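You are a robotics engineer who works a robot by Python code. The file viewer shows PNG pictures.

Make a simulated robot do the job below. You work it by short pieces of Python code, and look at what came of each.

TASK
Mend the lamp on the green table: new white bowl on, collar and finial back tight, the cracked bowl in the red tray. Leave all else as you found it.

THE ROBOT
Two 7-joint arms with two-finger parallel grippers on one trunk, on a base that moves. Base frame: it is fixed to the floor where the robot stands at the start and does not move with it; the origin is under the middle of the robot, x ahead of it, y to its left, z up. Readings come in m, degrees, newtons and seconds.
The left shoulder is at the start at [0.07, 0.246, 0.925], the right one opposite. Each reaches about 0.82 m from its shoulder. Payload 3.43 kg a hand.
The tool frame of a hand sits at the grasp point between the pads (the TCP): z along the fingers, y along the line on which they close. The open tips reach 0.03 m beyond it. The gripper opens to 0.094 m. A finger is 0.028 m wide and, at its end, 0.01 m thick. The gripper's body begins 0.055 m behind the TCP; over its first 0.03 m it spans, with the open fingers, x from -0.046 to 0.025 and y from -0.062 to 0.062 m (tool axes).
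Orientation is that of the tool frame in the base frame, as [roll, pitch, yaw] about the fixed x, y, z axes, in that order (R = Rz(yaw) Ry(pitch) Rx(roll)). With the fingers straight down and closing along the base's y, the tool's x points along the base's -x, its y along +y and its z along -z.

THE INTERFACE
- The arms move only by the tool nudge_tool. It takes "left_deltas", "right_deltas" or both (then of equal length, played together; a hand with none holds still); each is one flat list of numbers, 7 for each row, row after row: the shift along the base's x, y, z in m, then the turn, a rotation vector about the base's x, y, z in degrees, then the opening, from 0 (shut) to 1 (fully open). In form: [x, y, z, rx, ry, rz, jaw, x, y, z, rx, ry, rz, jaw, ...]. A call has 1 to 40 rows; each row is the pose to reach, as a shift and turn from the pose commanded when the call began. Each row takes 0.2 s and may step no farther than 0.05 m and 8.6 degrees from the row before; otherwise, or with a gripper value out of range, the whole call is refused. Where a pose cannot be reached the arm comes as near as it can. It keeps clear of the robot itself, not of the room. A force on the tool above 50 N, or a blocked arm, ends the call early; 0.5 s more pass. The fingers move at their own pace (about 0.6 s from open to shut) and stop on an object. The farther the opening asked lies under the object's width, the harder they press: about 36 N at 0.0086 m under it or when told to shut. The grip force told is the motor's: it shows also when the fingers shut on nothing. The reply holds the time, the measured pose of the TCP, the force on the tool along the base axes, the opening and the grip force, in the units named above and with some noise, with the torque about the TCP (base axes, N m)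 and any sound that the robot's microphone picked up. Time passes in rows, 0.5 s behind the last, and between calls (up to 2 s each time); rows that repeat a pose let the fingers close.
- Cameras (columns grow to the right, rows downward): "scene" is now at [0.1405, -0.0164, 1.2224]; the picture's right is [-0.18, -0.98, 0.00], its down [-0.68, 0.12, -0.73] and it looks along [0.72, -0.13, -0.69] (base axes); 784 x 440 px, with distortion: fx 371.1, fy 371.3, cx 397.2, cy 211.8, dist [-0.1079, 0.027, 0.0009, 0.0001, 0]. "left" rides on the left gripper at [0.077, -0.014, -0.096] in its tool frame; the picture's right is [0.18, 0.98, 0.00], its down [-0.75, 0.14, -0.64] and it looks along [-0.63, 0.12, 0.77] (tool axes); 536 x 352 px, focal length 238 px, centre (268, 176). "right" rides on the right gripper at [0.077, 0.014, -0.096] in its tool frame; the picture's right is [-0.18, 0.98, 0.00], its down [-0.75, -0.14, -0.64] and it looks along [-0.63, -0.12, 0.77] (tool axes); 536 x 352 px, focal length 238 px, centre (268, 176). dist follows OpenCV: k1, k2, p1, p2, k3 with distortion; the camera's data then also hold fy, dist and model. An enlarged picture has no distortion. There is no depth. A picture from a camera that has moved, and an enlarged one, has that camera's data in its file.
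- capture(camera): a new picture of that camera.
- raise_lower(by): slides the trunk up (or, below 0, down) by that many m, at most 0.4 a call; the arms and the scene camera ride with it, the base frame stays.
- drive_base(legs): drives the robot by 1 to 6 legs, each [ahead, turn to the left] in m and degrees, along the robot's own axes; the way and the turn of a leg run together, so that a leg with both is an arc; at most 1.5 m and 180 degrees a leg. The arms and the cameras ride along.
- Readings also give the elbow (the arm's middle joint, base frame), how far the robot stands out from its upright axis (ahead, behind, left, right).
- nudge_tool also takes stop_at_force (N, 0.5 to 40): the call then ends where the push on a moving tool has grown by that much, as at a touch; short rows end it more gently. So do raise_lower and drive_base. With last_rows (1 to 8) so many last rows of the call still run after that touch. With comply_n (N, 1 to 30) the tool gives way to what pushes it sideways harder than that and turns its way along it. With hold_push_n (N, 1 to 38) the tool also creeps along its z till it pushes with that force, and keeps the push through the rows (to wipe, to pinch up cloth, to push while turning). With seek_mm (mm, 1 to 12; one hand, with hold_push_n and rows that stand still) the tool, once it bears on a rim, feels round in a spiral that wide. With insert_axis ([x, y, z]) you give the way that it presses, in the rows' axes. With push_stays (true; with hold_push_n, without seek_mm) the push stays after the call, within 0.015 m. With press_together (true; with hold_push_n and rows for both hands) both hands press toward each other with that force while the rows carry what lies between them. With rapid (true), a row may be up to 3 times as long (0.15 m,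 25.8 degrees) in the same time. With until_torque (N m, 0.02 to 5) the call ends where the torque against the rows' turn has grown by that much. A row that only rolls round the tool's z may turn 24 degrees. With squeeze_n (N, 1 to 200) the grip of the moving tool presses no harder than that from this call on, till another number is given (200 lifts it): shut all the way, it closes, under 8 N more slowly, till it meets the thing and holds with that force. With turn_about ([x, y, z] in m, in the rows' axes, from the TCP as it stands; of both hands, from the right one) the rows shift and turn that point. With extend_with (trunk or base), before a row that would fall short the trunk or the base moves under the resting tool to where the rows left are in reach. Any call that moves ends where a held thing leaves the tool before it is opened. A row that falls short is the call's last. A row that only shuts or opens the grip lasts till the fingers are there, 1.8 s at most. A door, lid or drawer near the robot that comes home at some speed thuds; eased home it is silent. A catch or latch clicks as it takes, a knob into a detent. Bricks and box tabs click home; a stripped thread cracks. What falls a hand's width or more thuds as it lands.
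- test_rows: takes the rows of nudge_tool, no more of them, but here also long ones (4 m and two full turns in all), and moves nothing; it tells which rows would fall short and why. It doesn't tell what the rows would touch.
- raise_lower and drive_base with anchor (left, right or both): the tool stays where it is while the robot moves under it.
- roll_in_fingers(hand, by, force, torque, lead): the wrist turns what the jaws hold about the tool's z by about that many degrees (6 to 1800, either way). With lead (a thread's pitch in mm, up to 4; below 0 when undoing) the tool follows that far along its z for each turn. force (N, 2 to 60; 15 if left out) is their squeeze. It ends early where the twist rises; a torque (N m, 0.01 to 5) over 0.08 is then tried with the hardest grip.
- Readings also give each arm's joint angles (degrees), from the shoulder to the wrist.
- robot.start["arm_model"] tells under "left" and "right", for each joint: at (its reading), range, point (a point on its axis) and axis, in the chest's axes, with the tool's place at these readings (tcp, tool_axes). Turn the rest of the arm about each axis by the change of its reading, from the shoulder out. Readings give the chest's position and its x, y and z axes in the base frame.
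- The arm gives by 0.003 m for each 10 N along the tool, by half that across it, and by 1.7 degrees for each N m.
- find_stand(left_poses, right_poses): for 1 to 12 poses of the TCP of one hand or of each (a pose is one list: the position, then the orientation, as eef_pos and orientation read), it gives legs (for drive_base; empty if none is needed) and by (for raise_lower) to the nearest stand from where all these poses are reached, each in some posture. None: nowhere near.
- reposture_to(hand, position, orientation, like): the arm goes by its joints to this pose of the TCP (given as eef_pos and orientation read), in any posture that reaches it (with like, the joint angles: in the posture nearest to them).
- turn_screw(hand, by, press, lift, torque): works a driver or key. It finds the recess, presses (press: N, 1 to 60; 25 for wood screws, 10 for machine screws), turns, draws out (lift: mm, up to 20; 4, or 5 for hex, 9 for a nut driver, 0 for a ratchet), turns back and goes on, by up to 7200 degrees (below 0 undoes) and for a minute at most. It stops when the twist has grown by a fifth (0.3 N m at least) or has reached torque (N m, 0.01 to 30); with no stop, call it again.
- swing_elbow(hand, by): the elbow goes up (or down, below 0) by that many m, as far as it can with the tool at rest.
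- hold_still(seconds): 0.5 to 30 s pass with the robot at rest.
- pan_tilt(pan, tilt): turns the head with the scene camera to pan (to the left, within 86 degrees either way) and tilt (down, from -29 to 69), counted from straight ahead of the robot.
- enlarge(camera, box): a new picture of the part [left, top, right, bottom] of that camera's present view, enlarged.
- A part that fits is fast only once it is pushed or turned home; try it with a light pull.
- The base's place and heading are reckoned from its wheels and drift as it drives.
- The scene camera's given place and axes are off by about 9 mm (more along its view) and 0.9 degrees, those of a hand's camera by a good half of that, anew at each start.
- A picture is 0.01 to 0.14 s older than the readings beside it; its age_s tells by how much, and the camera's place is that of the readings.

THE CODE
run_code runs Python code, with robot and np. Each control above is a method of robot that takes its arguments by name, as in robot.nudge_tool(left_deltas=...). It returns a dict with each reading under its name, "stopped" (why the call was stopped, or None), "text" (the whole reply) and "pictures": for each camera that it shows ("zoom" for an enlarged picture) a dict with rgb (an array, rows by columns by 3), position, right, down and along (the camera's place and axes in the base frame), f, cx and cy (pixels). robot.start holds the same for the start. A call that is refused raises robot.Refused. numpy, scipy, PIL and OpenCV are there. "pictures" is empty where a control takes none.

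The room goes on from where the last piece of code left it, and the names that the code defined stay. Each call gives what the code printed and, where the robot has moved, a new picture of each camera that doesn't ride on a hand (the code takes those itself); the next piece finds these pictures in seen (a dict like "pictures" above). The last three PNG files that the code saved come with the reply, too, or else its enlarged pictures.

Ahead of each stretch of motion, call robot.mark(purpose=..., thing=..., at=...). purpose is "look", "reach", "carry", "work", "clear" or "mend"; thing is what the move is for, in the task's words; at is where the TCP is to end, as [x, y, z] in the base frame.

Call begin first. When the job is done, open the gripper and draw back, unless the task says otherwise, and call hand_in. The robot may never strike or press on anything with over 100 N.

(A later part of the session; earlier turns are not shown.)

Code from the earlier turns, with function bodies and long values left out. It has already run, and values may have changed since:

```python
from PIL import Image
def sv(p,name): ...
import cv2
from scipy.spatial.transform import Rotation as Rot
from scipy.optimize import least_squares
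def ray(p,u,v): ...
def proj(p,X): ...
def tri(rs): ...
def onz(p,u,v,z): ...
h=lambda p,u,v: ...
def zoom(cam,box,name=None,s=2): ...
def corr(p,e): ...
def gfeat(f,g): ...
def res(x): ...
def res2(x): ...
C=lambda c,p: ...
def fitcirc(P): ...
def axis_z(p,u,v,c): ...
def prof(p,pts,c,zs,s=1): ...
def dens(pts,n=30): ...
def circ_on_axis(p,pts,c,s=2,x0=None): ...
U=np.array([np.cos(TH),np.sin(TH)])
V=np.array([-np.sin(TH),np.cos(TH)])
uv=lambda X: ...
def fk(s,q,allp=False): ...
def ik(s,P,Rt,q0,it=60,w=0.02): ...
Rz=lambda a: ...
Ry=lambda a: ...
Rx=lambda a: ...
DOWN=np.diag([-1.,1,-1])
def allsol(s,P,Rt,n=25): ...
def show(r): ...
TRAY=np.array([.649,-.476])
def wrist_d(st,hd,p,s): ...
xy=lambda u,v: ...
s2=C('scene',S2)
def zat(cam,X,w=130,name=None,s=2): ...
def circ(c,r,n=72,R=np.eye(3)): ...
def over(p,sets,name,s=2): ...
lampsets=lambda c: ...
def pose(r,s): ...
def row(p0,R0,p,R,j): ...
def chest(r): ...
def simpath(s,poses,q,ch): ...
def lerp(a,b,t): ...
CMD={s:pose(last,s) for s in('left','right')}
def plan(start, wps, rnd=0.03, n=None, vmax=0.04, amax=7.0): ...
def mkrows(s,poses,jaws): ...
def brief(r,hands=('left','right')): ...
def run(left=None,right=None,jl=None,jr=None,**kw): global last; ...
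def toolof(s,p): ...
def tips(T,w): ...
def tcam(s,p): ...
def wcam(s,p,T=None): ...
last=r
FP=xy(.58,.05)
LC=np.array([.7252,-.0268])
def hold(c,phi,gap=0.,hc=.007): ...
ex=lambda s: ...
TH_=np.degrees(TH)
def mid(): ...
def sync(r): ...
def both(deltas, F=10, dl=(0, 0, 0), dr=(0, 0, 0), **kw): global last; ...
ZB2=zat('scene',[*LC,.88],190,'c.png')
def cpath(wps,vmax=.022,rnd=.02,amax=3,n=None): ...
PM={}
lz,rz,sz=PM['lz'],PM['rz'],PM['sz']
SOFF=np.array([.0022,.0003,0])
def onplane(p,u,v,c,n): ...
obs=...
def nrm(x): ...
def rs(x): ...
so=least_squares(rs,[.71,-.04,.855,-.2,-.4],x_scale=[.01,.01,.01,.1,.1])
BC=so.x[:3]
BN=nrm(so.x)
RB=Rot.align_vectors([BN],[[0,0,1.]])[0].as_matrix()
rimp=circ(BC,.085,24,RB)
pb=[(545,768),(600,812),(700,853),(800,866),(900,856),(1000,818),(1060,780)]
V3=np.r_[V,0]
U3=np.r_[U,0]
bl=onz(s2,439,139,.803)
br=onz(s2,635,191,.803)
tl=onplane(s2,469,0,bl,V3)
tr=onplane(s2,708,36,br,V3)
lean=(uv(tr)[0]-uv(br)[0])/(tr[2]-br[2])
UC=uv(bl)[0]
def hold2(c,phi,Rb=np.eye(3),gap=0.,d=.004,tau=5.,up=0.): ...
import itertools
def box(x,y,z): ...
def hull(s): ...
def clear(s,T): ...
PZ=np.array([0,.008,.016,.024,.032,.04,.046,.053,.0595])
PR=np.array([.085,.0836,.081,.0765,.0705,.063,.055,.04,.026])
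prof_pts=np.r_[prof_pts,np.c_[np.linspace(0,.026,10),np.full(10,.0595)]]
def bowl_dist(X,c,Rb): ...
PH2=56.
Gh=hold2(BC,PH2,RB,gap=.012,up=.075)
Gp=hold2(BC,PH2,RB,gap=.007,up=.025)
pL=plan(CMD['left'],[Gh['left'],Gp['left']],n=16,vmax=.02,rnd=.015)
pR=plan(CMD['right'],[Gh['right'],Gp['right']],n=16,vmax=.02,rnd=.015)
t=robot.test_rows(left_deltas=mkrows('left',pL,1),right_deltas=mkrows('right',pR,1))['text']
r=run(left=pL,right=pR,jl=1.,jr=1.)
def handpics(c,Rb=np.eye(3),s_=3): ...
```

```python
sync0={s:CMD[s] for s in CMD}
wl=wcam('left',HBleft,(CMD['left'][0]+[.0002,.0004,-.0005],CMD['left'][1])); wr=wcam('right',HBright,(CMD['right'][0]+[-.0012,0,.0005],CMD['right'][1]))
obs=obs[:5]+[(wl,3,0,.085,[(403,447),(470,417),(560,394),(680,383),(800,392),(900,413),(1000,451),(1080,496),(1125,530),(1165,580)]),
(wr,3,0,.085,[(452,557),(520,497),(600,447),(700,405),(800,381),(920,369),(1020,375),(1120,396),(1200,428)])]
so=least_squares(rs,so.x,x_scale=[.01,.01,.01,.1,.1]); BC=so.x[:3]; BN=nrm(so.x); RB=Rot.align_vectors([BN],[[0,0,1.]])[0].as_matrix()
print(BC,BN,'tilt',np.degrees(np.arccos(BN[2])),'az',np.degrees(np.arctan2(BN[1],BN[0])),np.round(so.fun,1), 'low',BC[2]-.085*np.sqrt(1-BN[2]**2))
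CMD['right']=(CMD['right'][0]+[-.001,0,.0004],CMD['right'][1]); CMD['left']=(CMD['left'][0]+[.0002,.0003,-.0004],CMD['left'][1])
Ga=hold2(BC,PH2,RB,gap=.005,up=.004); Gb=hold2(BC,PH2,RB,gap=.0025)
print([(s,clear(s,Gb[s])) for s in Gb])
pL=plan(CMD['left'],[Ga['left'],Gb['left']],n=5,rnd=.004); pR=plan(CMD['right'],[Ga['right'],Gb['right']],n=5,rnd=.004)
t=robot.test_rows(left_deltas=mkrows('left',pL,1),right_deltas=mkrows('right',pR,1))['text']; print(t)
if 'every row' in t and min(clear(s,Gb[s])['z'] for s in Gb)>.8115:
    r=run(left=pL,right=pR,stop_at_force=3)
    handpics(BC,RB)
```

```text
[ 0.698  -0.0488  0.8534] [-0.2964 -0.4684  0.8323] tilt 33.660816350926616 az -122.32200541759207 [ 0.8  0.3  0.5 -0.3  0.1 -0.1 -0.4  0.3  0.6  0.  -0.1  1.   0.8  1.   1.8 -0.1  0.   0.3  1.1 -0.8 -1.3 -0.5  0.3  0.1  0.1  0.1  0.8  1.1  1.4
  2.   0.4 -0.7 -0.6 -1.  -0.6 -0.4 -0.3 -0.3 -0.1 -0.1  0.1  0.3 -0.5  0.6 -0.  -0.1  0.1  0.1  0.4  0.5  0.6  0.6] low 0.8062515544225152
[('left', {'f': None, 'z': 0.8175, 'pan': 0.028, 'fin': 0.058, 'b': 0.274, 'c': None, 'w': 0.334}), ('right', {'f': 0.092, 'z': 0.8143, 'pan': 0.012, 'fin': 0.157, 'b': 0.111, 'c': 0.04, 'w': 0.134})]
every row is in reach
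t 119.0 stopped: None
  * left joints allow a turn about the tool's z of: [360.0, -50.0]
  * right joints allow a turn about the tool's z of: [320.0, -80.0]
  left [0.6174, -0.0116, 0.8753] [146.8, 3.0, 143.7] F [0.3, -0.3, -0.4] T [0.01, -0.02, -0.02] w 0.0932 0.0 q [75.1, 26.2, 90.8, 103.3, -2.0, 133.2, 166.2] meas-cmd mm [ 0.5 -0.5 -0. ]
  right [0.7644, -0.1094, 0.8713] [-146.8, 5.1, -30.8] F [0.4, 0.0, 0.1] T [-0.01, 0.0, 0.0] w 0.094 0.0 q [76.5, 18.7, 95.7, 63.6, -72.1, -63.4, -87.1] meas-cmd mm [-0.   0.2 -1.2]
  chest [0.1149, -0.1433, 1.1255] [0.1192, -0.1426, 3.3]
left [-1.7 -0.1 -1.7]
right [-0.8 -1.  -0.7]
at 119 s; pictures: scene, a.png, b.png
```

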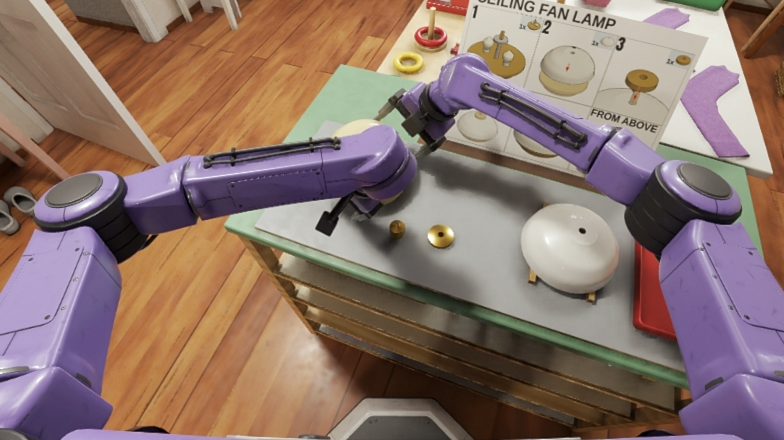

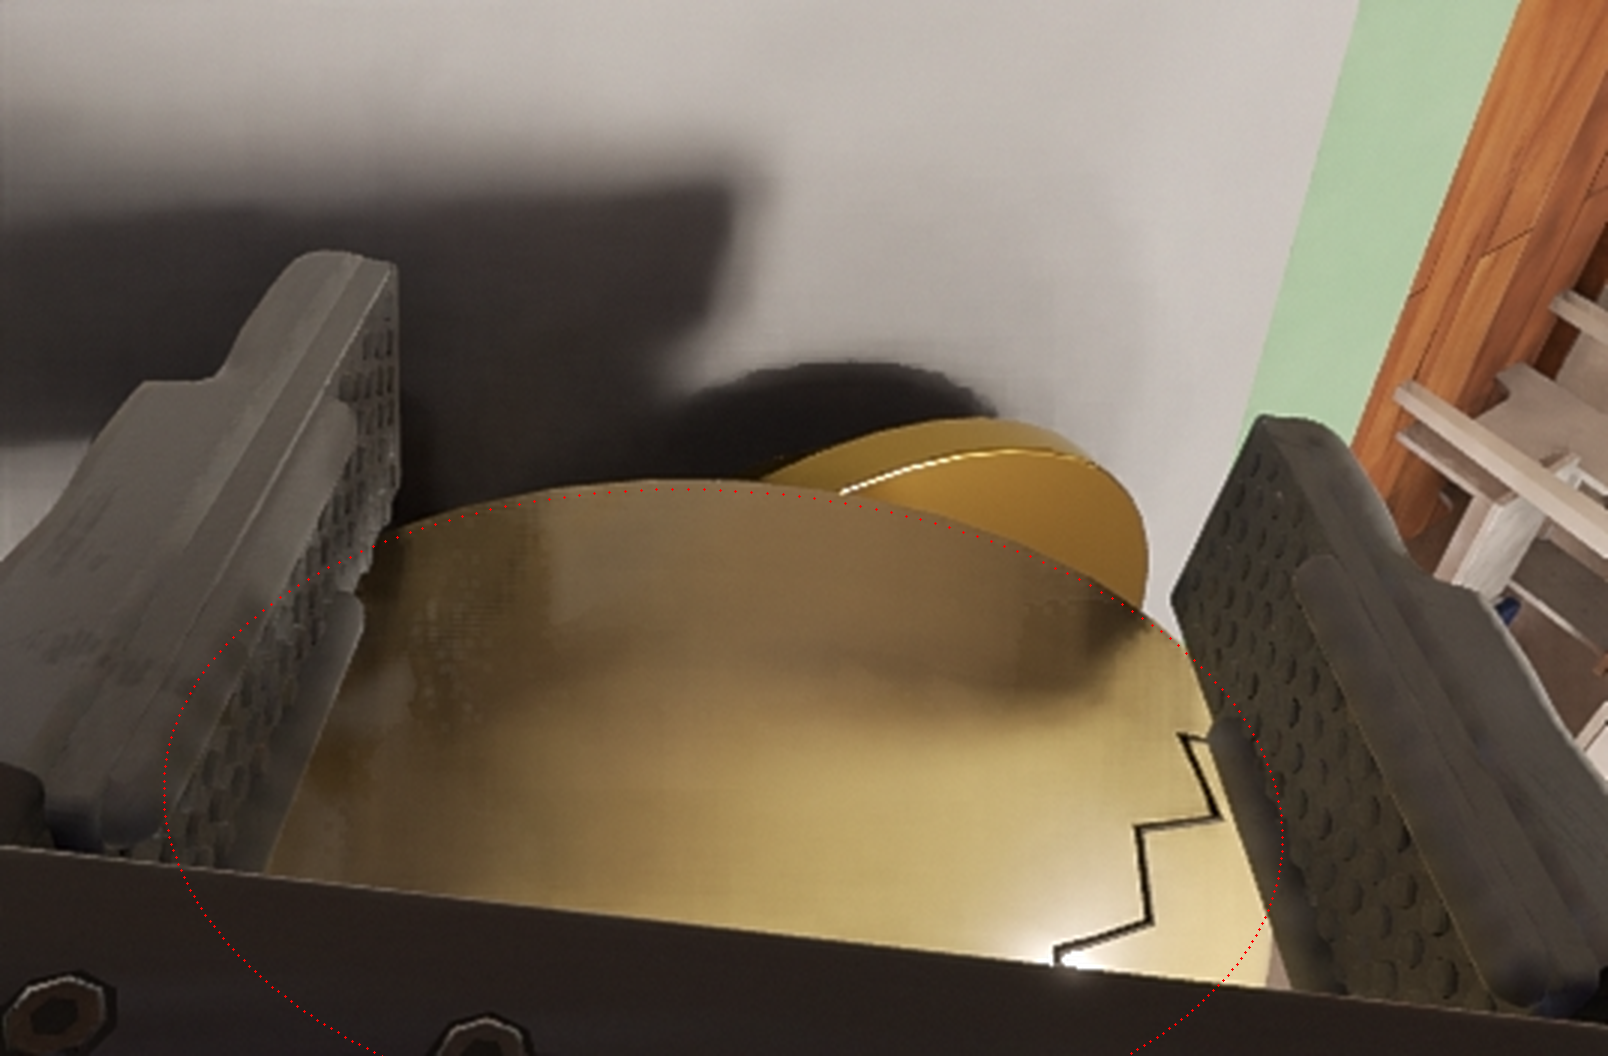

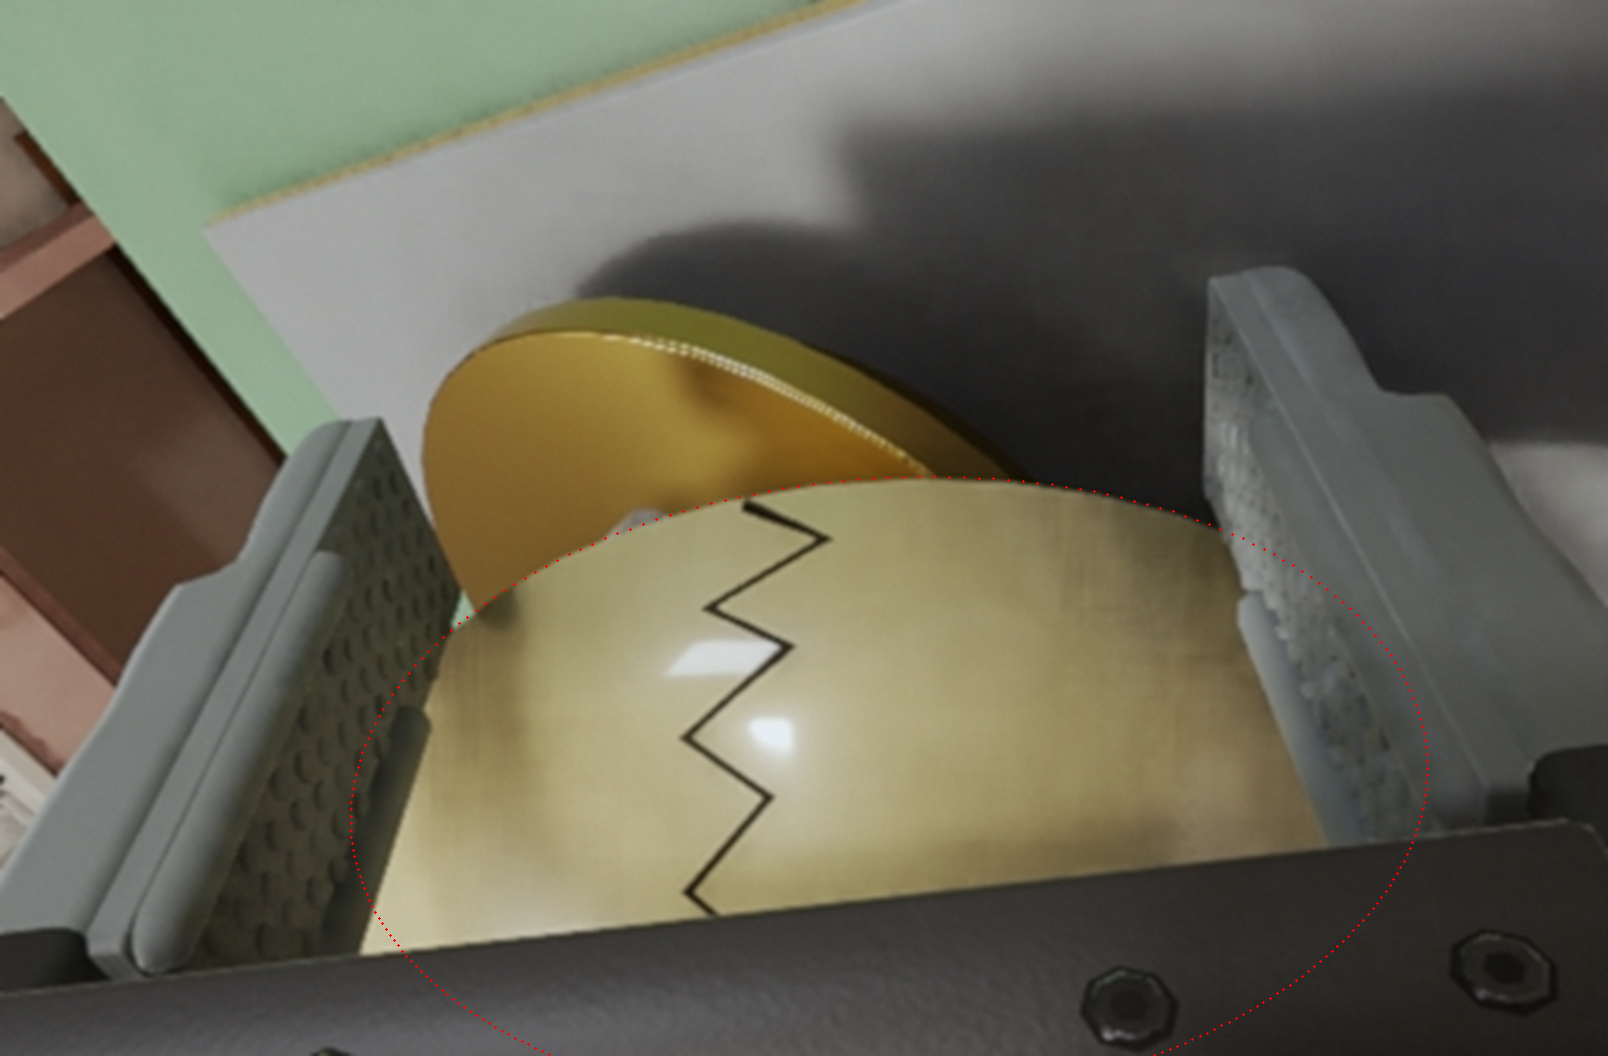

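```python
r=both([(0,0,0,0)]*6,F=18)
handpics(BC,RB)
```

```text
t 120.5 stopped: None
  * left joints allow a turn about the tool's z of: [360.0, -70.0]
  * right joints allow a turn about the tool's z of: [320.0, -90.0]
  left [0.6213, -0.0137, 0.8739] [146.9, 2.2, 144.5] F [-14.2, 10.8, 0.6] T [0.12, 0.26, 0.39] w 0.0939 2.3 q [75.3, 24.6, 90.7, 100.7, -1.6, 133.5, 165.8] meas-cmd mm [ 4.4 -2.6 -1.4]
  right [0.7612, -0.1082, 0.8727] [-146.7, 4.4, -32.2] F [14.0, -8.9, 0.6] T [-0.04, -0.2, -0.43] w 0.094 0.1 q [77.2, 19.6, 94.4, 66.1, -74.1, -61.8, -84.0] meas-cmd mm [-3.2  1.4  0.2]
  chest [0.1148, -0.1428, 1.1254] [0.1192, -0.1426, 3.3]
mid [ 0.691  -0.0615  0.8728] span [-0.1393  0.0951  0.0008] 0.16870540611133075
left [ 0.  -0.3 -0.7]
right [-0.5 -0.9 -0.3]
at 120 s; pictures: scene, a.png, b.png
```

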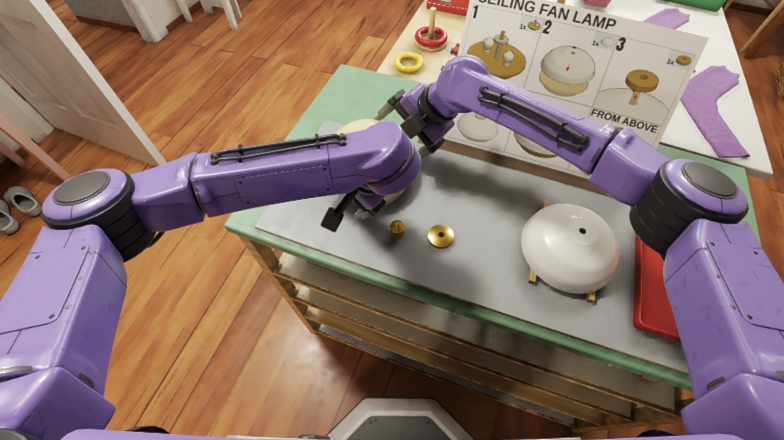

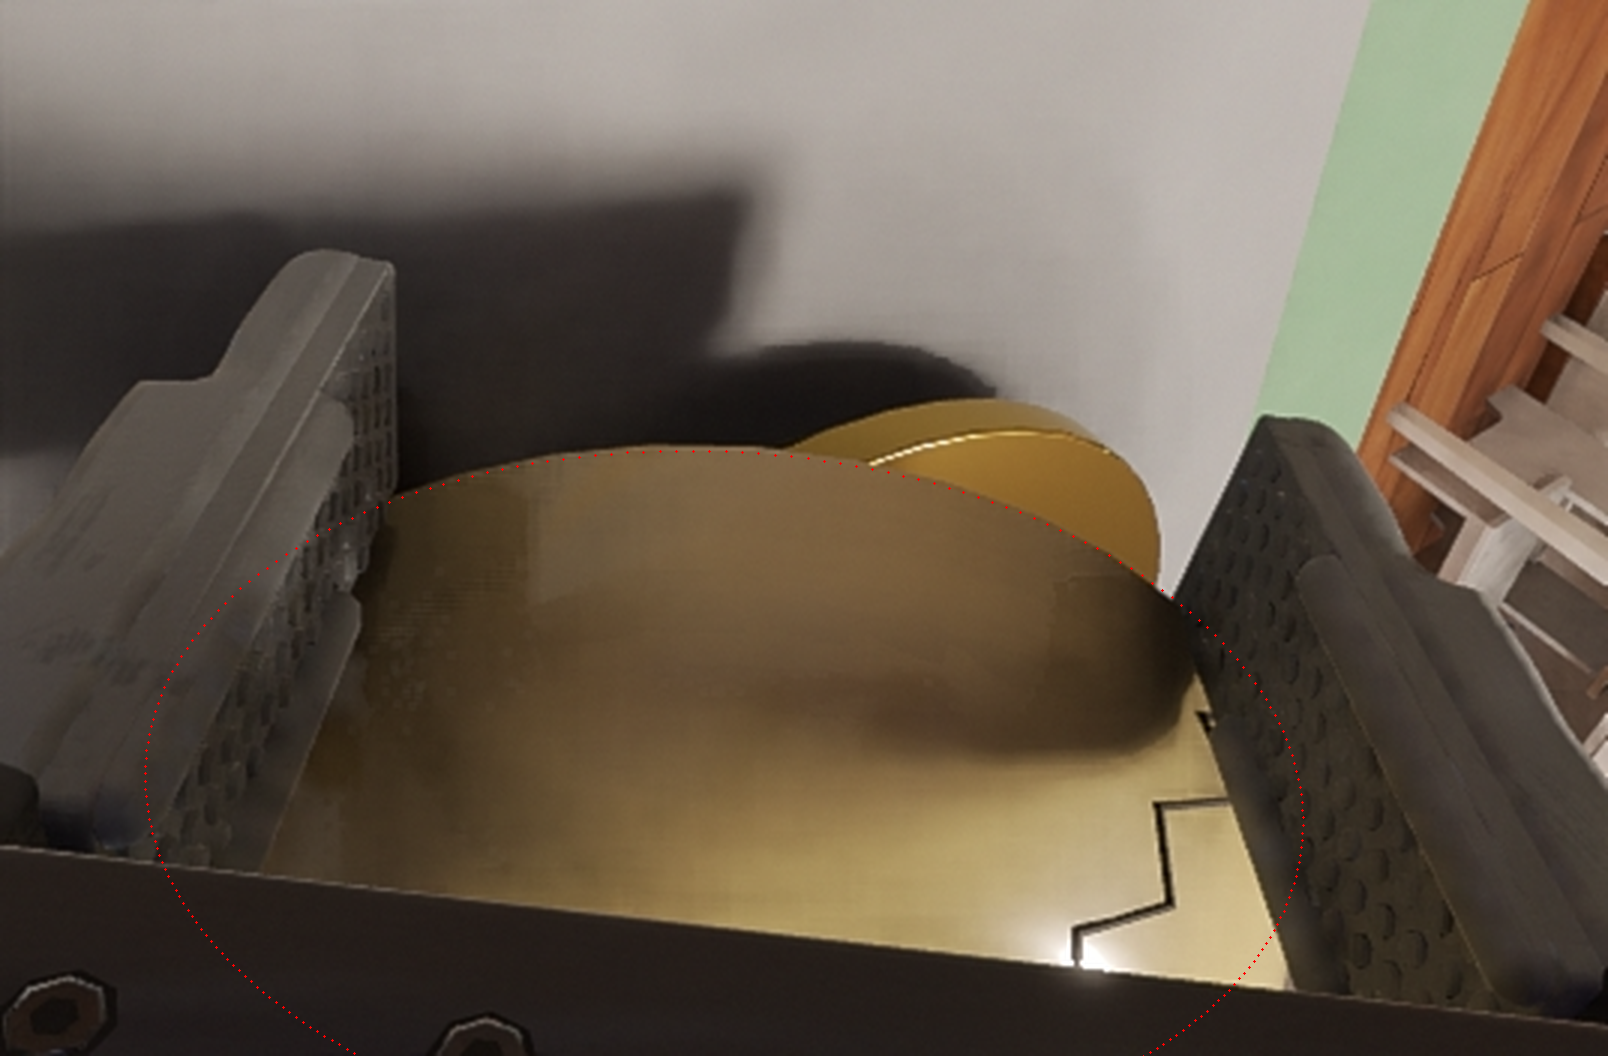

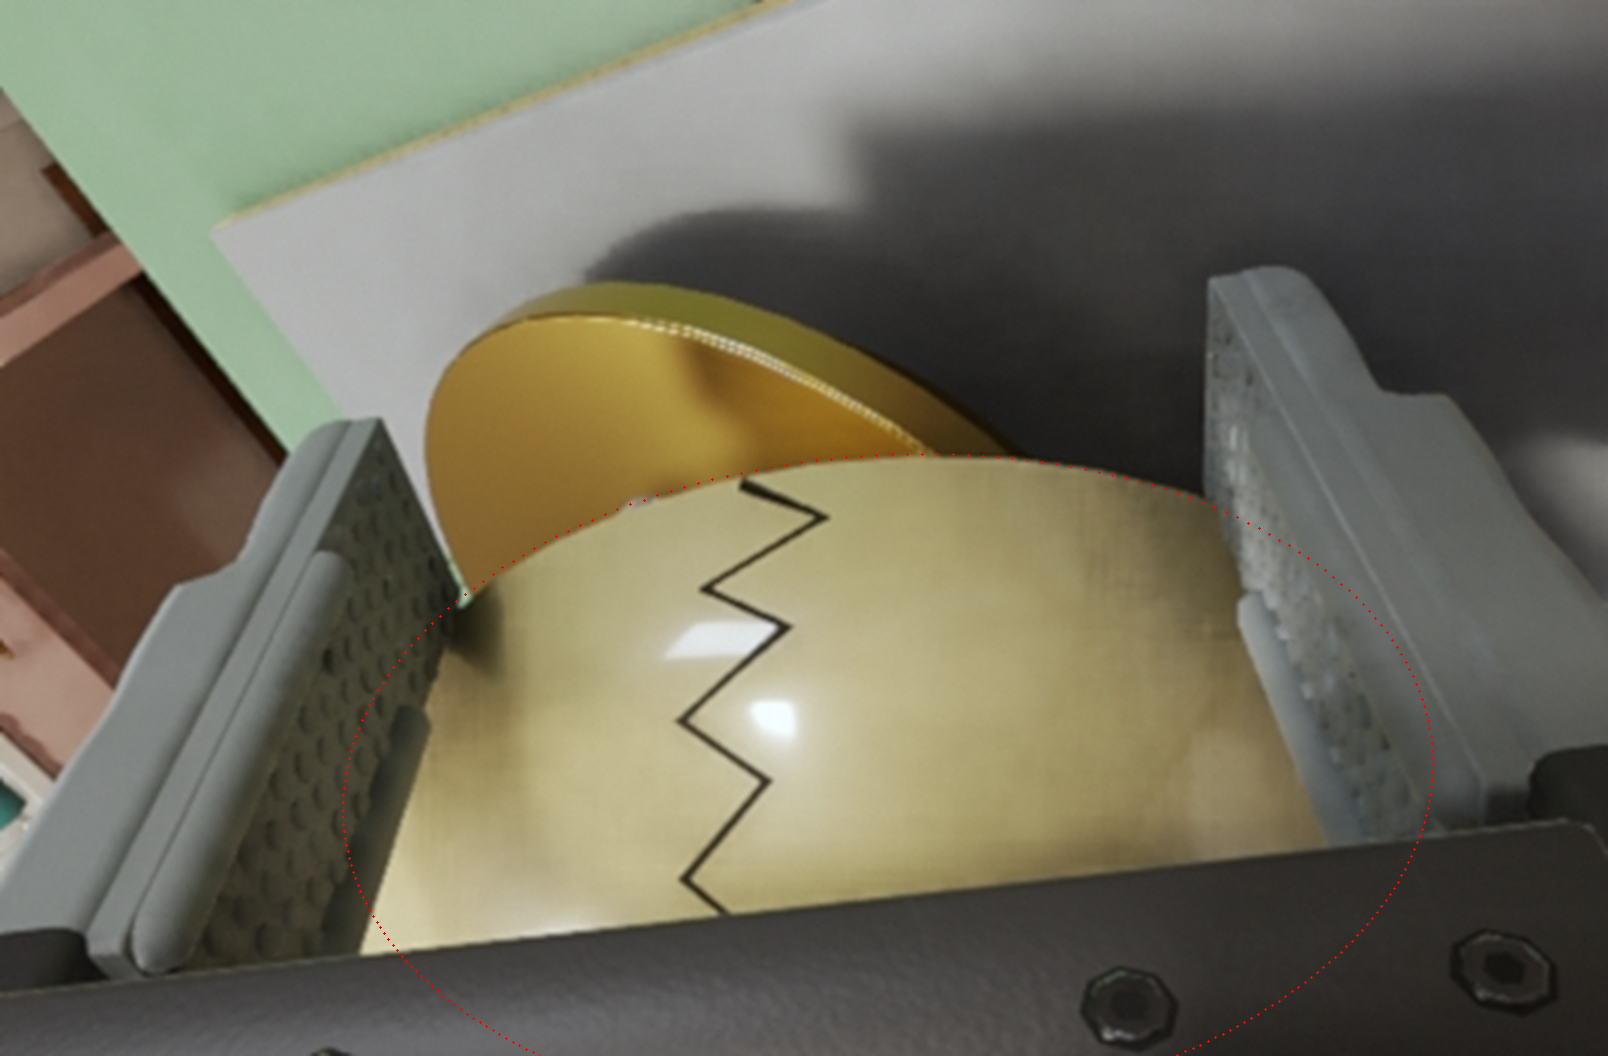

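```python
def slip(ref,names=('a.png',)):
    ims=[]
    for s in ('left','right'):
        p=C(s,zoom(s,[118,60,418,257])); globals()['HB'+s]=p
        e=cv2.Canny(cv2.cvtColor(ref[s]['rgb'],cv2.COLOR_RGB2GRAY),40,90); im=p['rgb'].copy(); im[(e>0)&(np.indices(e.shape).sum(0)%2==0)]=(255,0,0); ims.append(im)
    im=Image.fromarray(np.concatenate(ims,0)); im.resize((im.width*2,im.height*2),Image.LANCZOS).save(names[0])
REF={'left':HBleft,'right':HBright}
def lift(by,**kw):
    global last
    r=robot.raise_lower(by=by,**kw); last=r; brief(r); sync(r); print('mid',mid(),'span',np.linalg.norm(CMD['left'][0]-CMD['right'][0])); return r
r=lift(.05); slip(REF)
```

```text
t 121.7 stopped: None
  left [0.6225, -0.0153, 0.9214] [146.9, 2.2, 144.5] F [-13.9, 9.6, -1.2] T [0.09, 0.26, 0.39] w 0.0939 2.3 q [75.6, 24.5, 90.6, 100.7, -1.3, 133.5, 165.9] meas-cmd mm [ 1.2 -1.3 48.2]
  right [0.7606, -0.1082, 0.9211] [-146.7, 4.4, -32.2] F [13.8, -9.4, -0.4] T [-0.06, -0.17, -0.41] w 0.094 0.1 q [77.5, 19.7, 93.9, 66.2, -73.9, -61.6, -83.9] meas-cmd mm [-0.1  0.9 48.7]
  chest [0.1149, -0.1414, 1.1744] [0.1192, -0.1426, 3.3]
mid [ 0.6914 -0.0622  0.9217] span 0.1666617971868804
at 122 s; pictures: scene, a.png
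```

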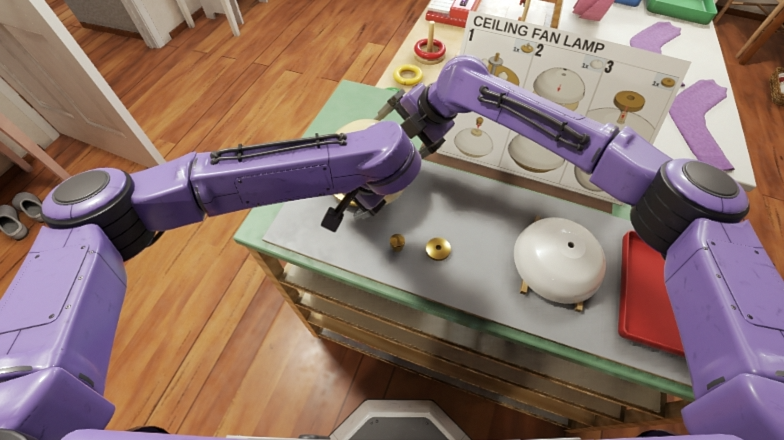

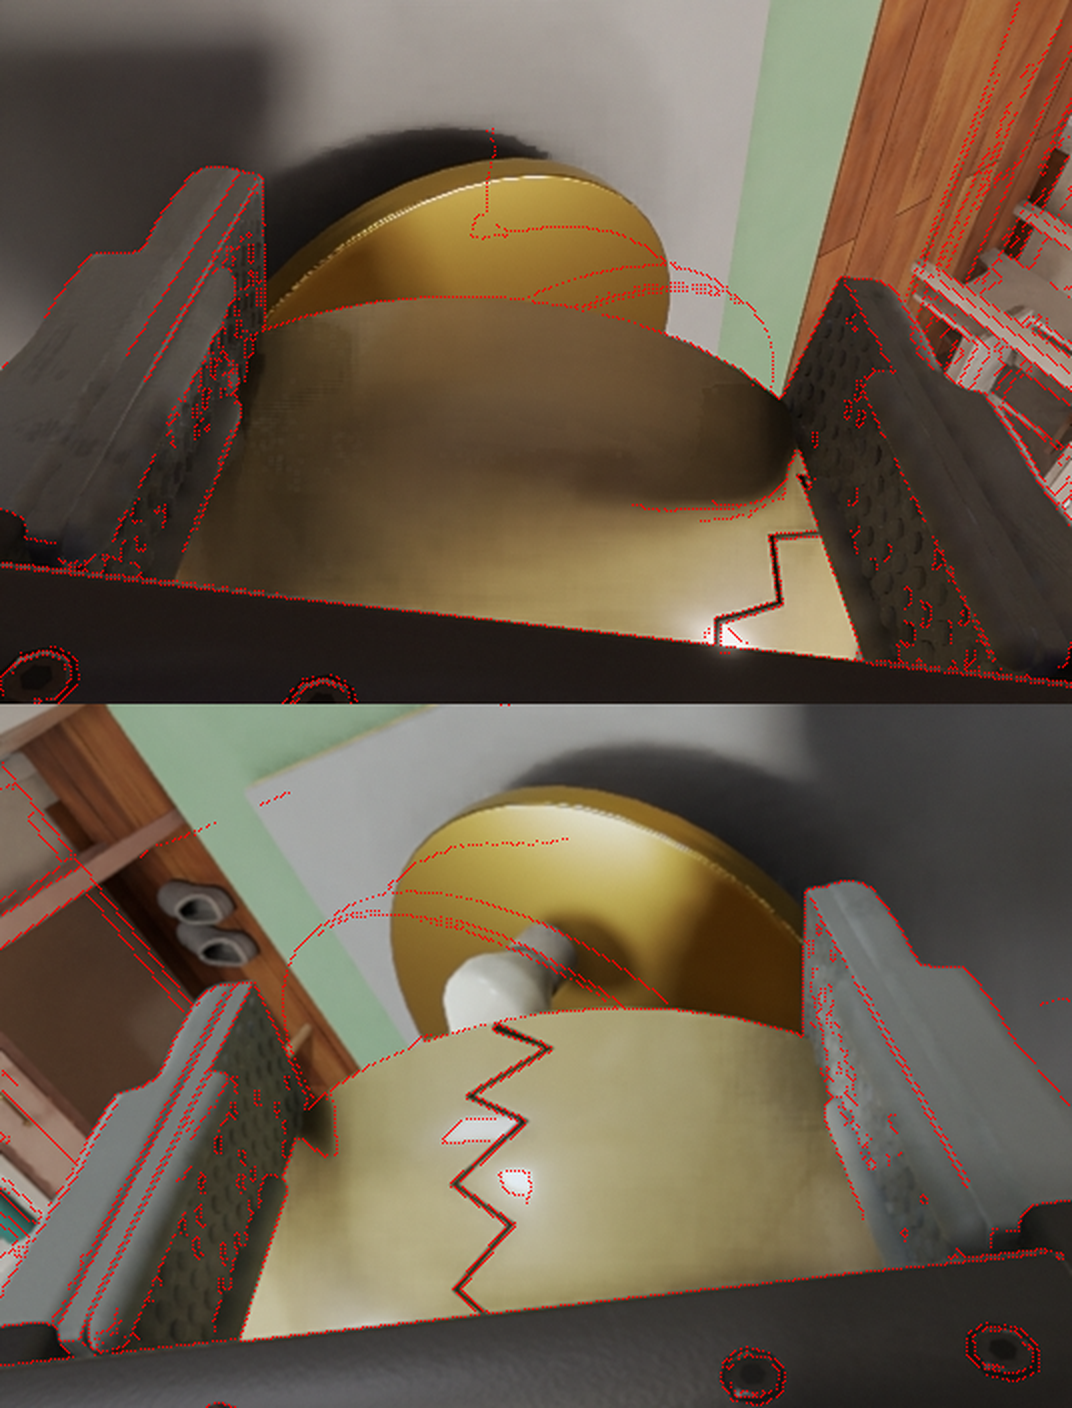

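```python
def ease(n,k=.25):
    t=np.arange(1,n+1)/n
    return np.where(t<k,t*t/(2*k),np.where(t>1-k,1-k-(1-t)**2/(2*k),t-k/2))/(1-k)
def testboth(deltas):
    m=mid(); a={}
    for s in('left','right'):
        ps=[]
        for d in deltas:
            R=Rot.from_rotvec([0,0,d[3]] if len(d)==4 else d[3:6],degrees=True).as_matrix()
            ps.append((m+np.array(d[:3])+R@(CMD[s][0]-m),R@CMD[s][1]))
        a[s+'_deltas']=mkrows(s,ps,1.)
    t=robot.test_rows(**a)['text']; print(t); return 'every row' in t
RV=Rot.from_matrix(Rz(26.3-PH2)@RB.T).as_rotvec(degrees=True); print(RV,np.linalg.norm(RV))
pp=[(0,0,0,*(RV*.5*e)) for e in ease(18)]
if testboth(pp+[(0,0,0,*(RV*t)) for t in (.6,.7,.8,.9,1)]):
    r=both(pp,F=18); slip(REF)
```

```text
[-23.1347  24.9588 -28.8332] 44.60392480961253
every row is in reach
t 125.8 stopped: None
  * left joints allow a turn about the tool's z of: [350.0, -80.0]
  * right joints allow a turn about the tool's z of: [280.0, -110.0]
  left [0.6362, -0.0008, 0.9256] [163.7, 0.8, 130.5] F [-12.4, 12.8, -1.3] T [0.25, 0.31, 0.23] w 0.0939 2.4 q [69.3, 31.7, 103.3, 99.5, 15.8, 120.2, 149.7] meas-cmd mm [13.6 14.3  3.9]
  right [0.7467, -0.1267, 0.9195] [-163.5, 6.2, -48.5] F [11.4, -12.3, -2.0] T [-0.23, -0.27, -0.29] w 0.094 0.3 q [84.8, 15.0, 85.4, 62.4, -66.6, -76.9, -59.1] meas-cmd mm [-13.4 -17.4  -2.3]
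  chest [0.1151, -0.1413, 1.1743] [0.1192, -0.1426, 3.3]
mid [ 0.6914 -0.0634  0.9226] span [-0.1102  0.1266  0.0055] 0.16795979116061682
at 126 s; pictures: scene, a.png
```

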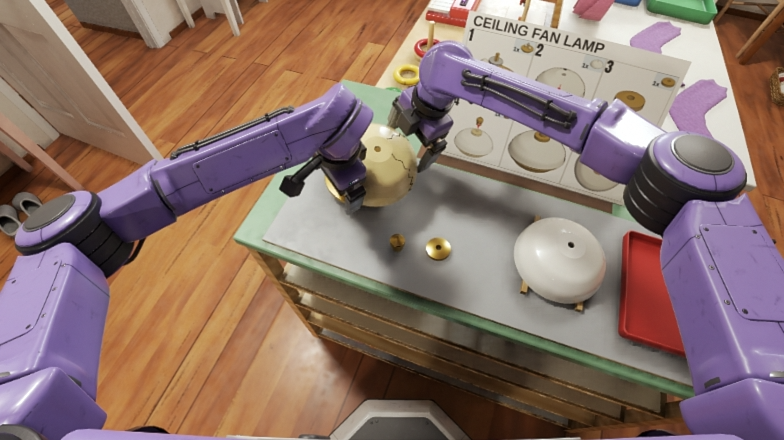

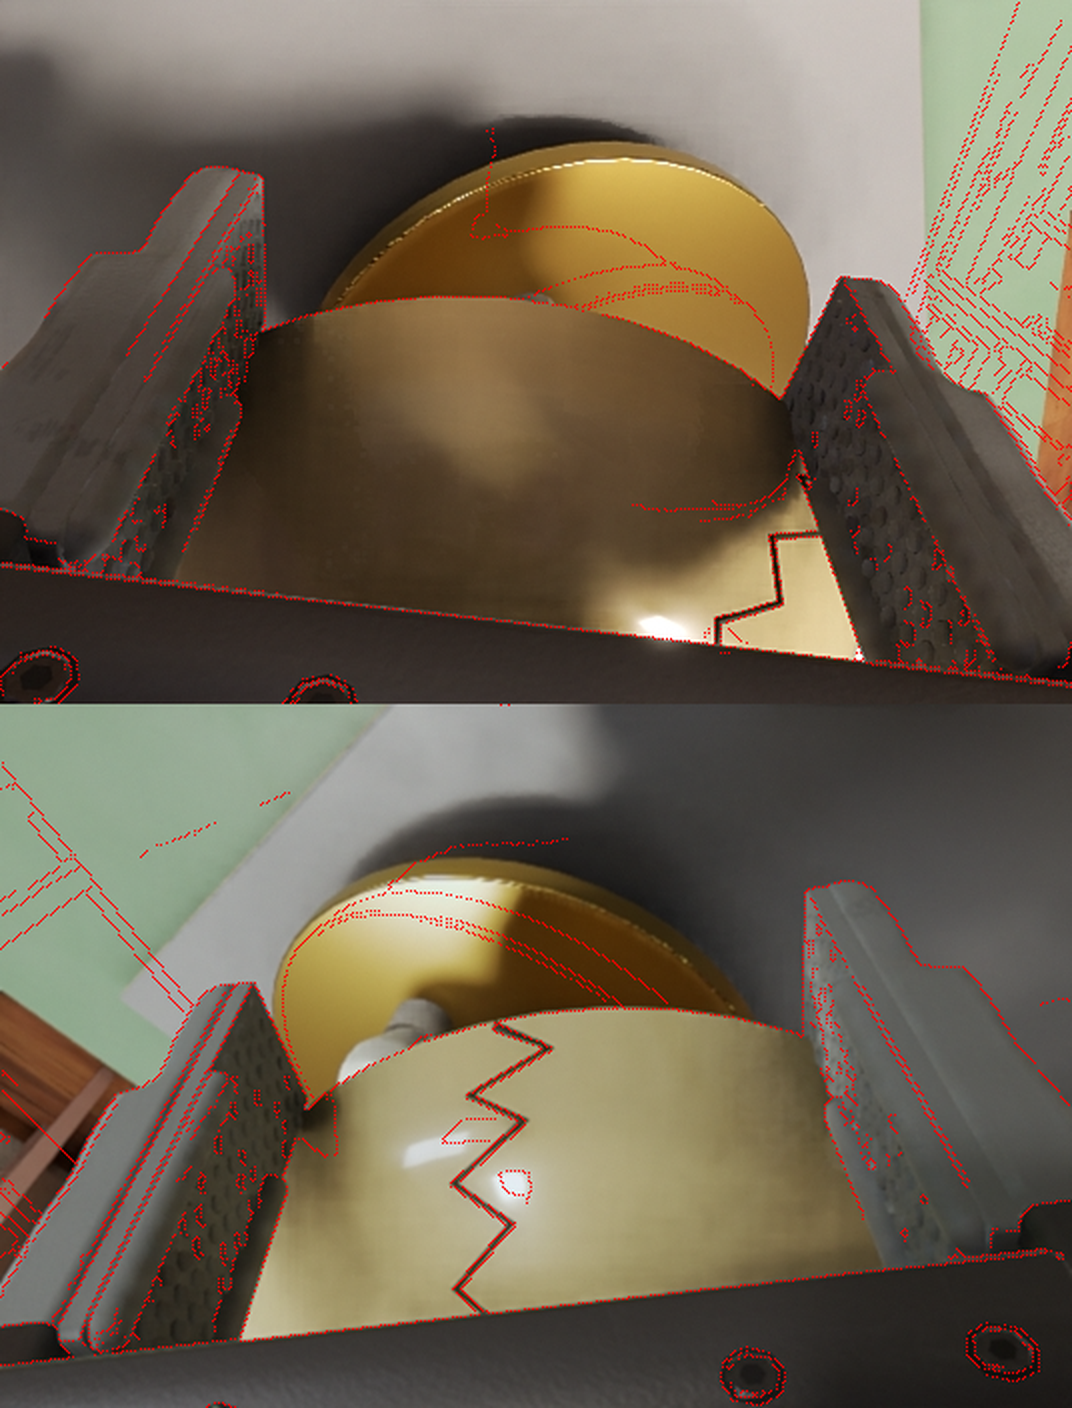

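```python
def frame():
    zl,zr=CMD['left'][1][:,2],CMD['right'][1][:,2]; n=-(zl+zr); n/=np.linalg.norm(n)
    f=CMD['left'][1][:,1]-CMD['right'][1][:,1]; f-=n*(f@n); f/=np.linalg.norm(f)
    return np.stack([f,np.cross(n,f),n],1)
print(Rot.from_matrix(frame()).as_euler('xyz',degrees=True))
RV=Rot.from_matrix(Rz(29.3)@frame().T).as_rotvec(degrees=True); print(RV)
pp=[(0,0,.04*e,*(RV*e)) for e in ease(19)]
if testboth(pp) and np.linalg.norm(RV)<25:
    r=both(pp,F=18); slip(REF); print(Rot.from_matrix(frame()).as_euler('xyz',degrees=True))
```

```text
[  2.7982 -16.3405  40.2183]
[-11.6163  11.8566 -11.241 ]
every row is in reach
t 130.2 stopped: None
  * left joints allow a turn about the tool's z of: [310.0, -80.0]
  * right joints allow a turn about the tool's z of: [240.0, -140.0]
  left [0.649, 0.0087, 0.9622] [179.9, 3.7, 119.7] F [-10.5, 15.8, -2.0] T [0.41, 0.23, -0.13] w 0.0939 2.6 q [70.7, 33.3, 111.3, 91.3, 34.0, 119.3, 129.7] meas-cmd mm [12.8  8.8 36.9]
  right [0.7324, -0.1364, 0.9613] [-179.8, 3.8, -61.2] F [10.5, -16.1, -1.6] T [-0.44, -0.24, -0.12] w 0.094 0.4 q [92.3, 6.6, 80.8, 51.3, -48.3, -99.9, -41.1] meas-cmd mm [-14.1  -9.7  41.5]
  chest [0.1151, -0.1414, 1.1743] [0.1192, -0.1426, 3.3]
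mid [ 0.6902 -0.0637  0.9615] span [-0.0831  0.1461 -0.0002] 0.16806494165479438
[ 0.0365 -0.1127 29.2255]
at 130 s; pictures: scene, a.png
```

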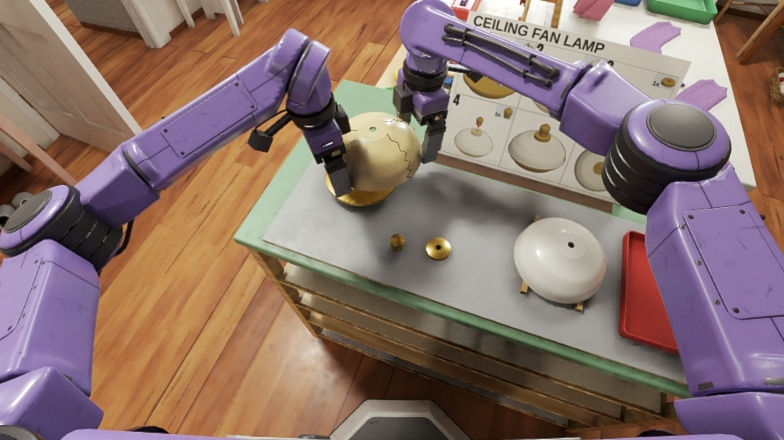

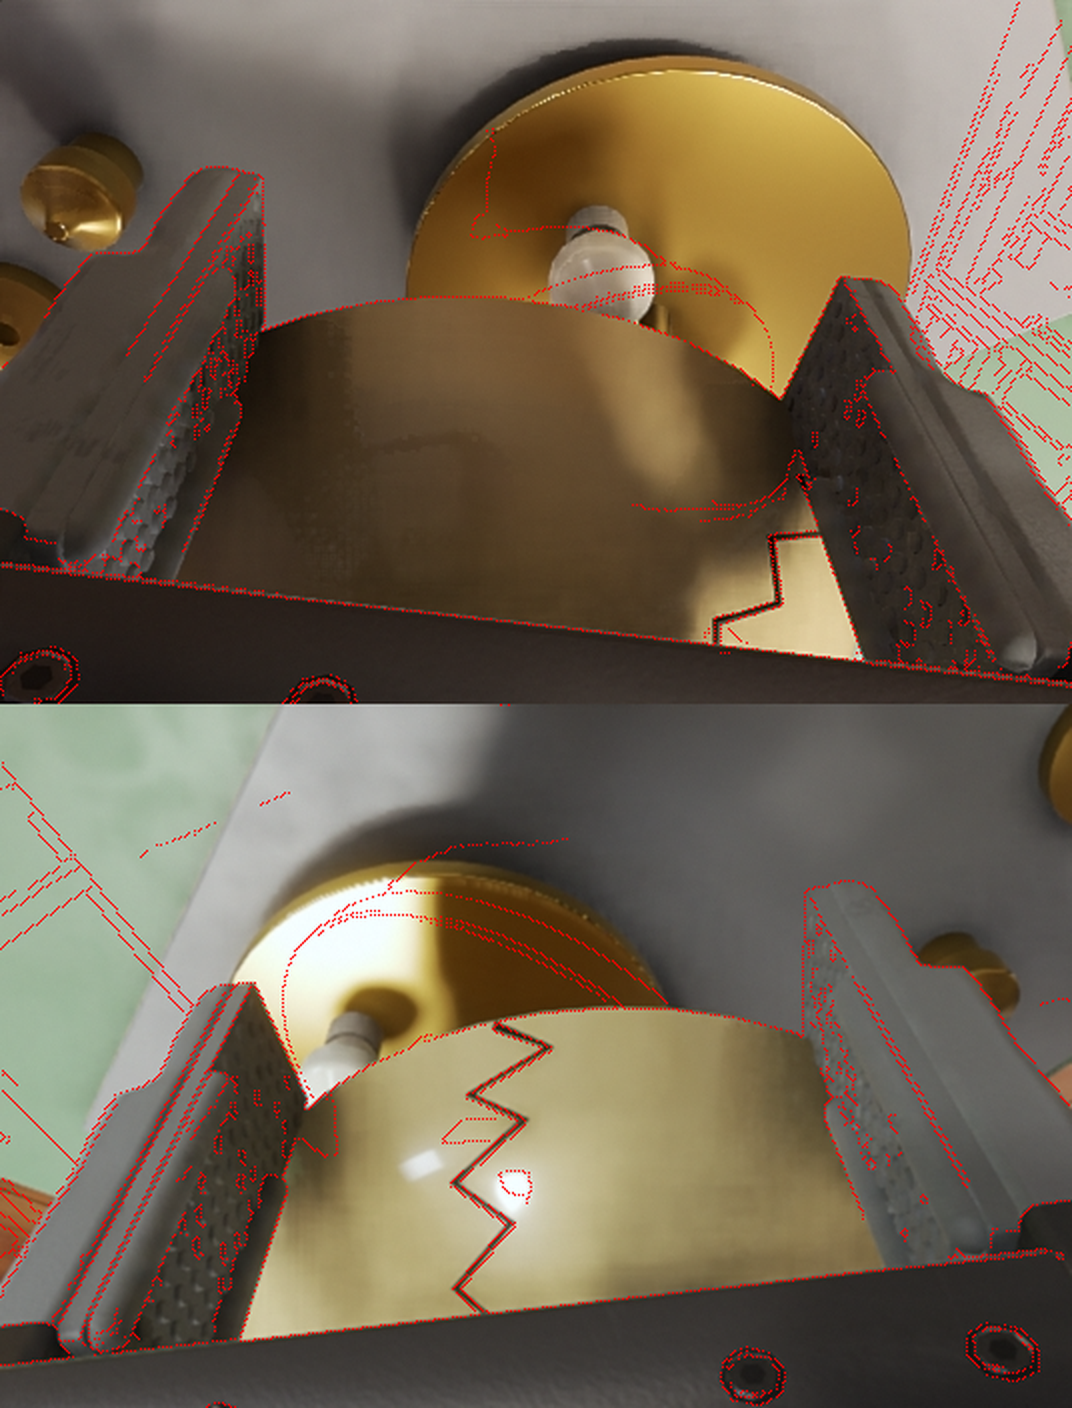

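```python
print(last['left_elbow'],last['right_elbow'])
robot.mark(purpose='carry',thing='cracked bowl',at=[float(x) for x in hold2([*xy(*TRAY),.818],TH_)['right'][0]])
def turn(a,**kw):
    global last
    r=robot.drive_base(legs=[[0,float(a)]],**kw); last=r; brief(r); sync(r); print('mid',mid(),'span',np.linalg.norm(CMD['left'][0]-CMD['right'][0]),Rot.from_matrix(frame()).as_euler('xyz',degrees=True)); return r
r=turn(-45,stop_at_force=15); slip(REF); print(last['left_elbow'],last['right_elbow'])
ZT2=zat('scene',[*xy(*TRAY),.82],260,'b.png')
ZL2=zat('scene',[*LC,.86],170,'c.png')
```

```text
[0.4093, 0.2568, 1.1014] [0.4909, -0.3724, 1.1826]
t 140.6 stopped: None
  left [0.594, -0.4246, 0.9623] [179.8, 3.7, 73.3] F [2.9, 18.6, -1.5] T [0.44, -0.16, -0.17] w 0.0939 2.2 q [70.8, 33.3, 111.3, 91.3, 34.0, 119.3, 129.6] meas-cmd mm [ -54.6 -433.9    0.9]
  right [0.5461, -0.5851, 0.9613] [-179.9, 3.8, -107.5] F [-3.5, -19.5, -1.4] T [-0.45, 0.16, -0.15] w 0.094 0.0 q [92.3, 6.7, 80.8, 51.4, -48.2, -100.0, -41.0] meas-cmd mm [-185.6 -448.3   -0.3]
  chest [0.1147, -0.1441, 1.1741] [0.111, -0.1428, -42.8]
mid [ 0.5701 -0.5045  0.9622] span 0.1682392649729191 [  0.0326  -0.1374 -17.1372]
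[0.6068, -0.0809, 1.101] [0.206, -0.5716, 1.1789]
at 141 s; pictures: scene, a.png, b.png, c.png
```

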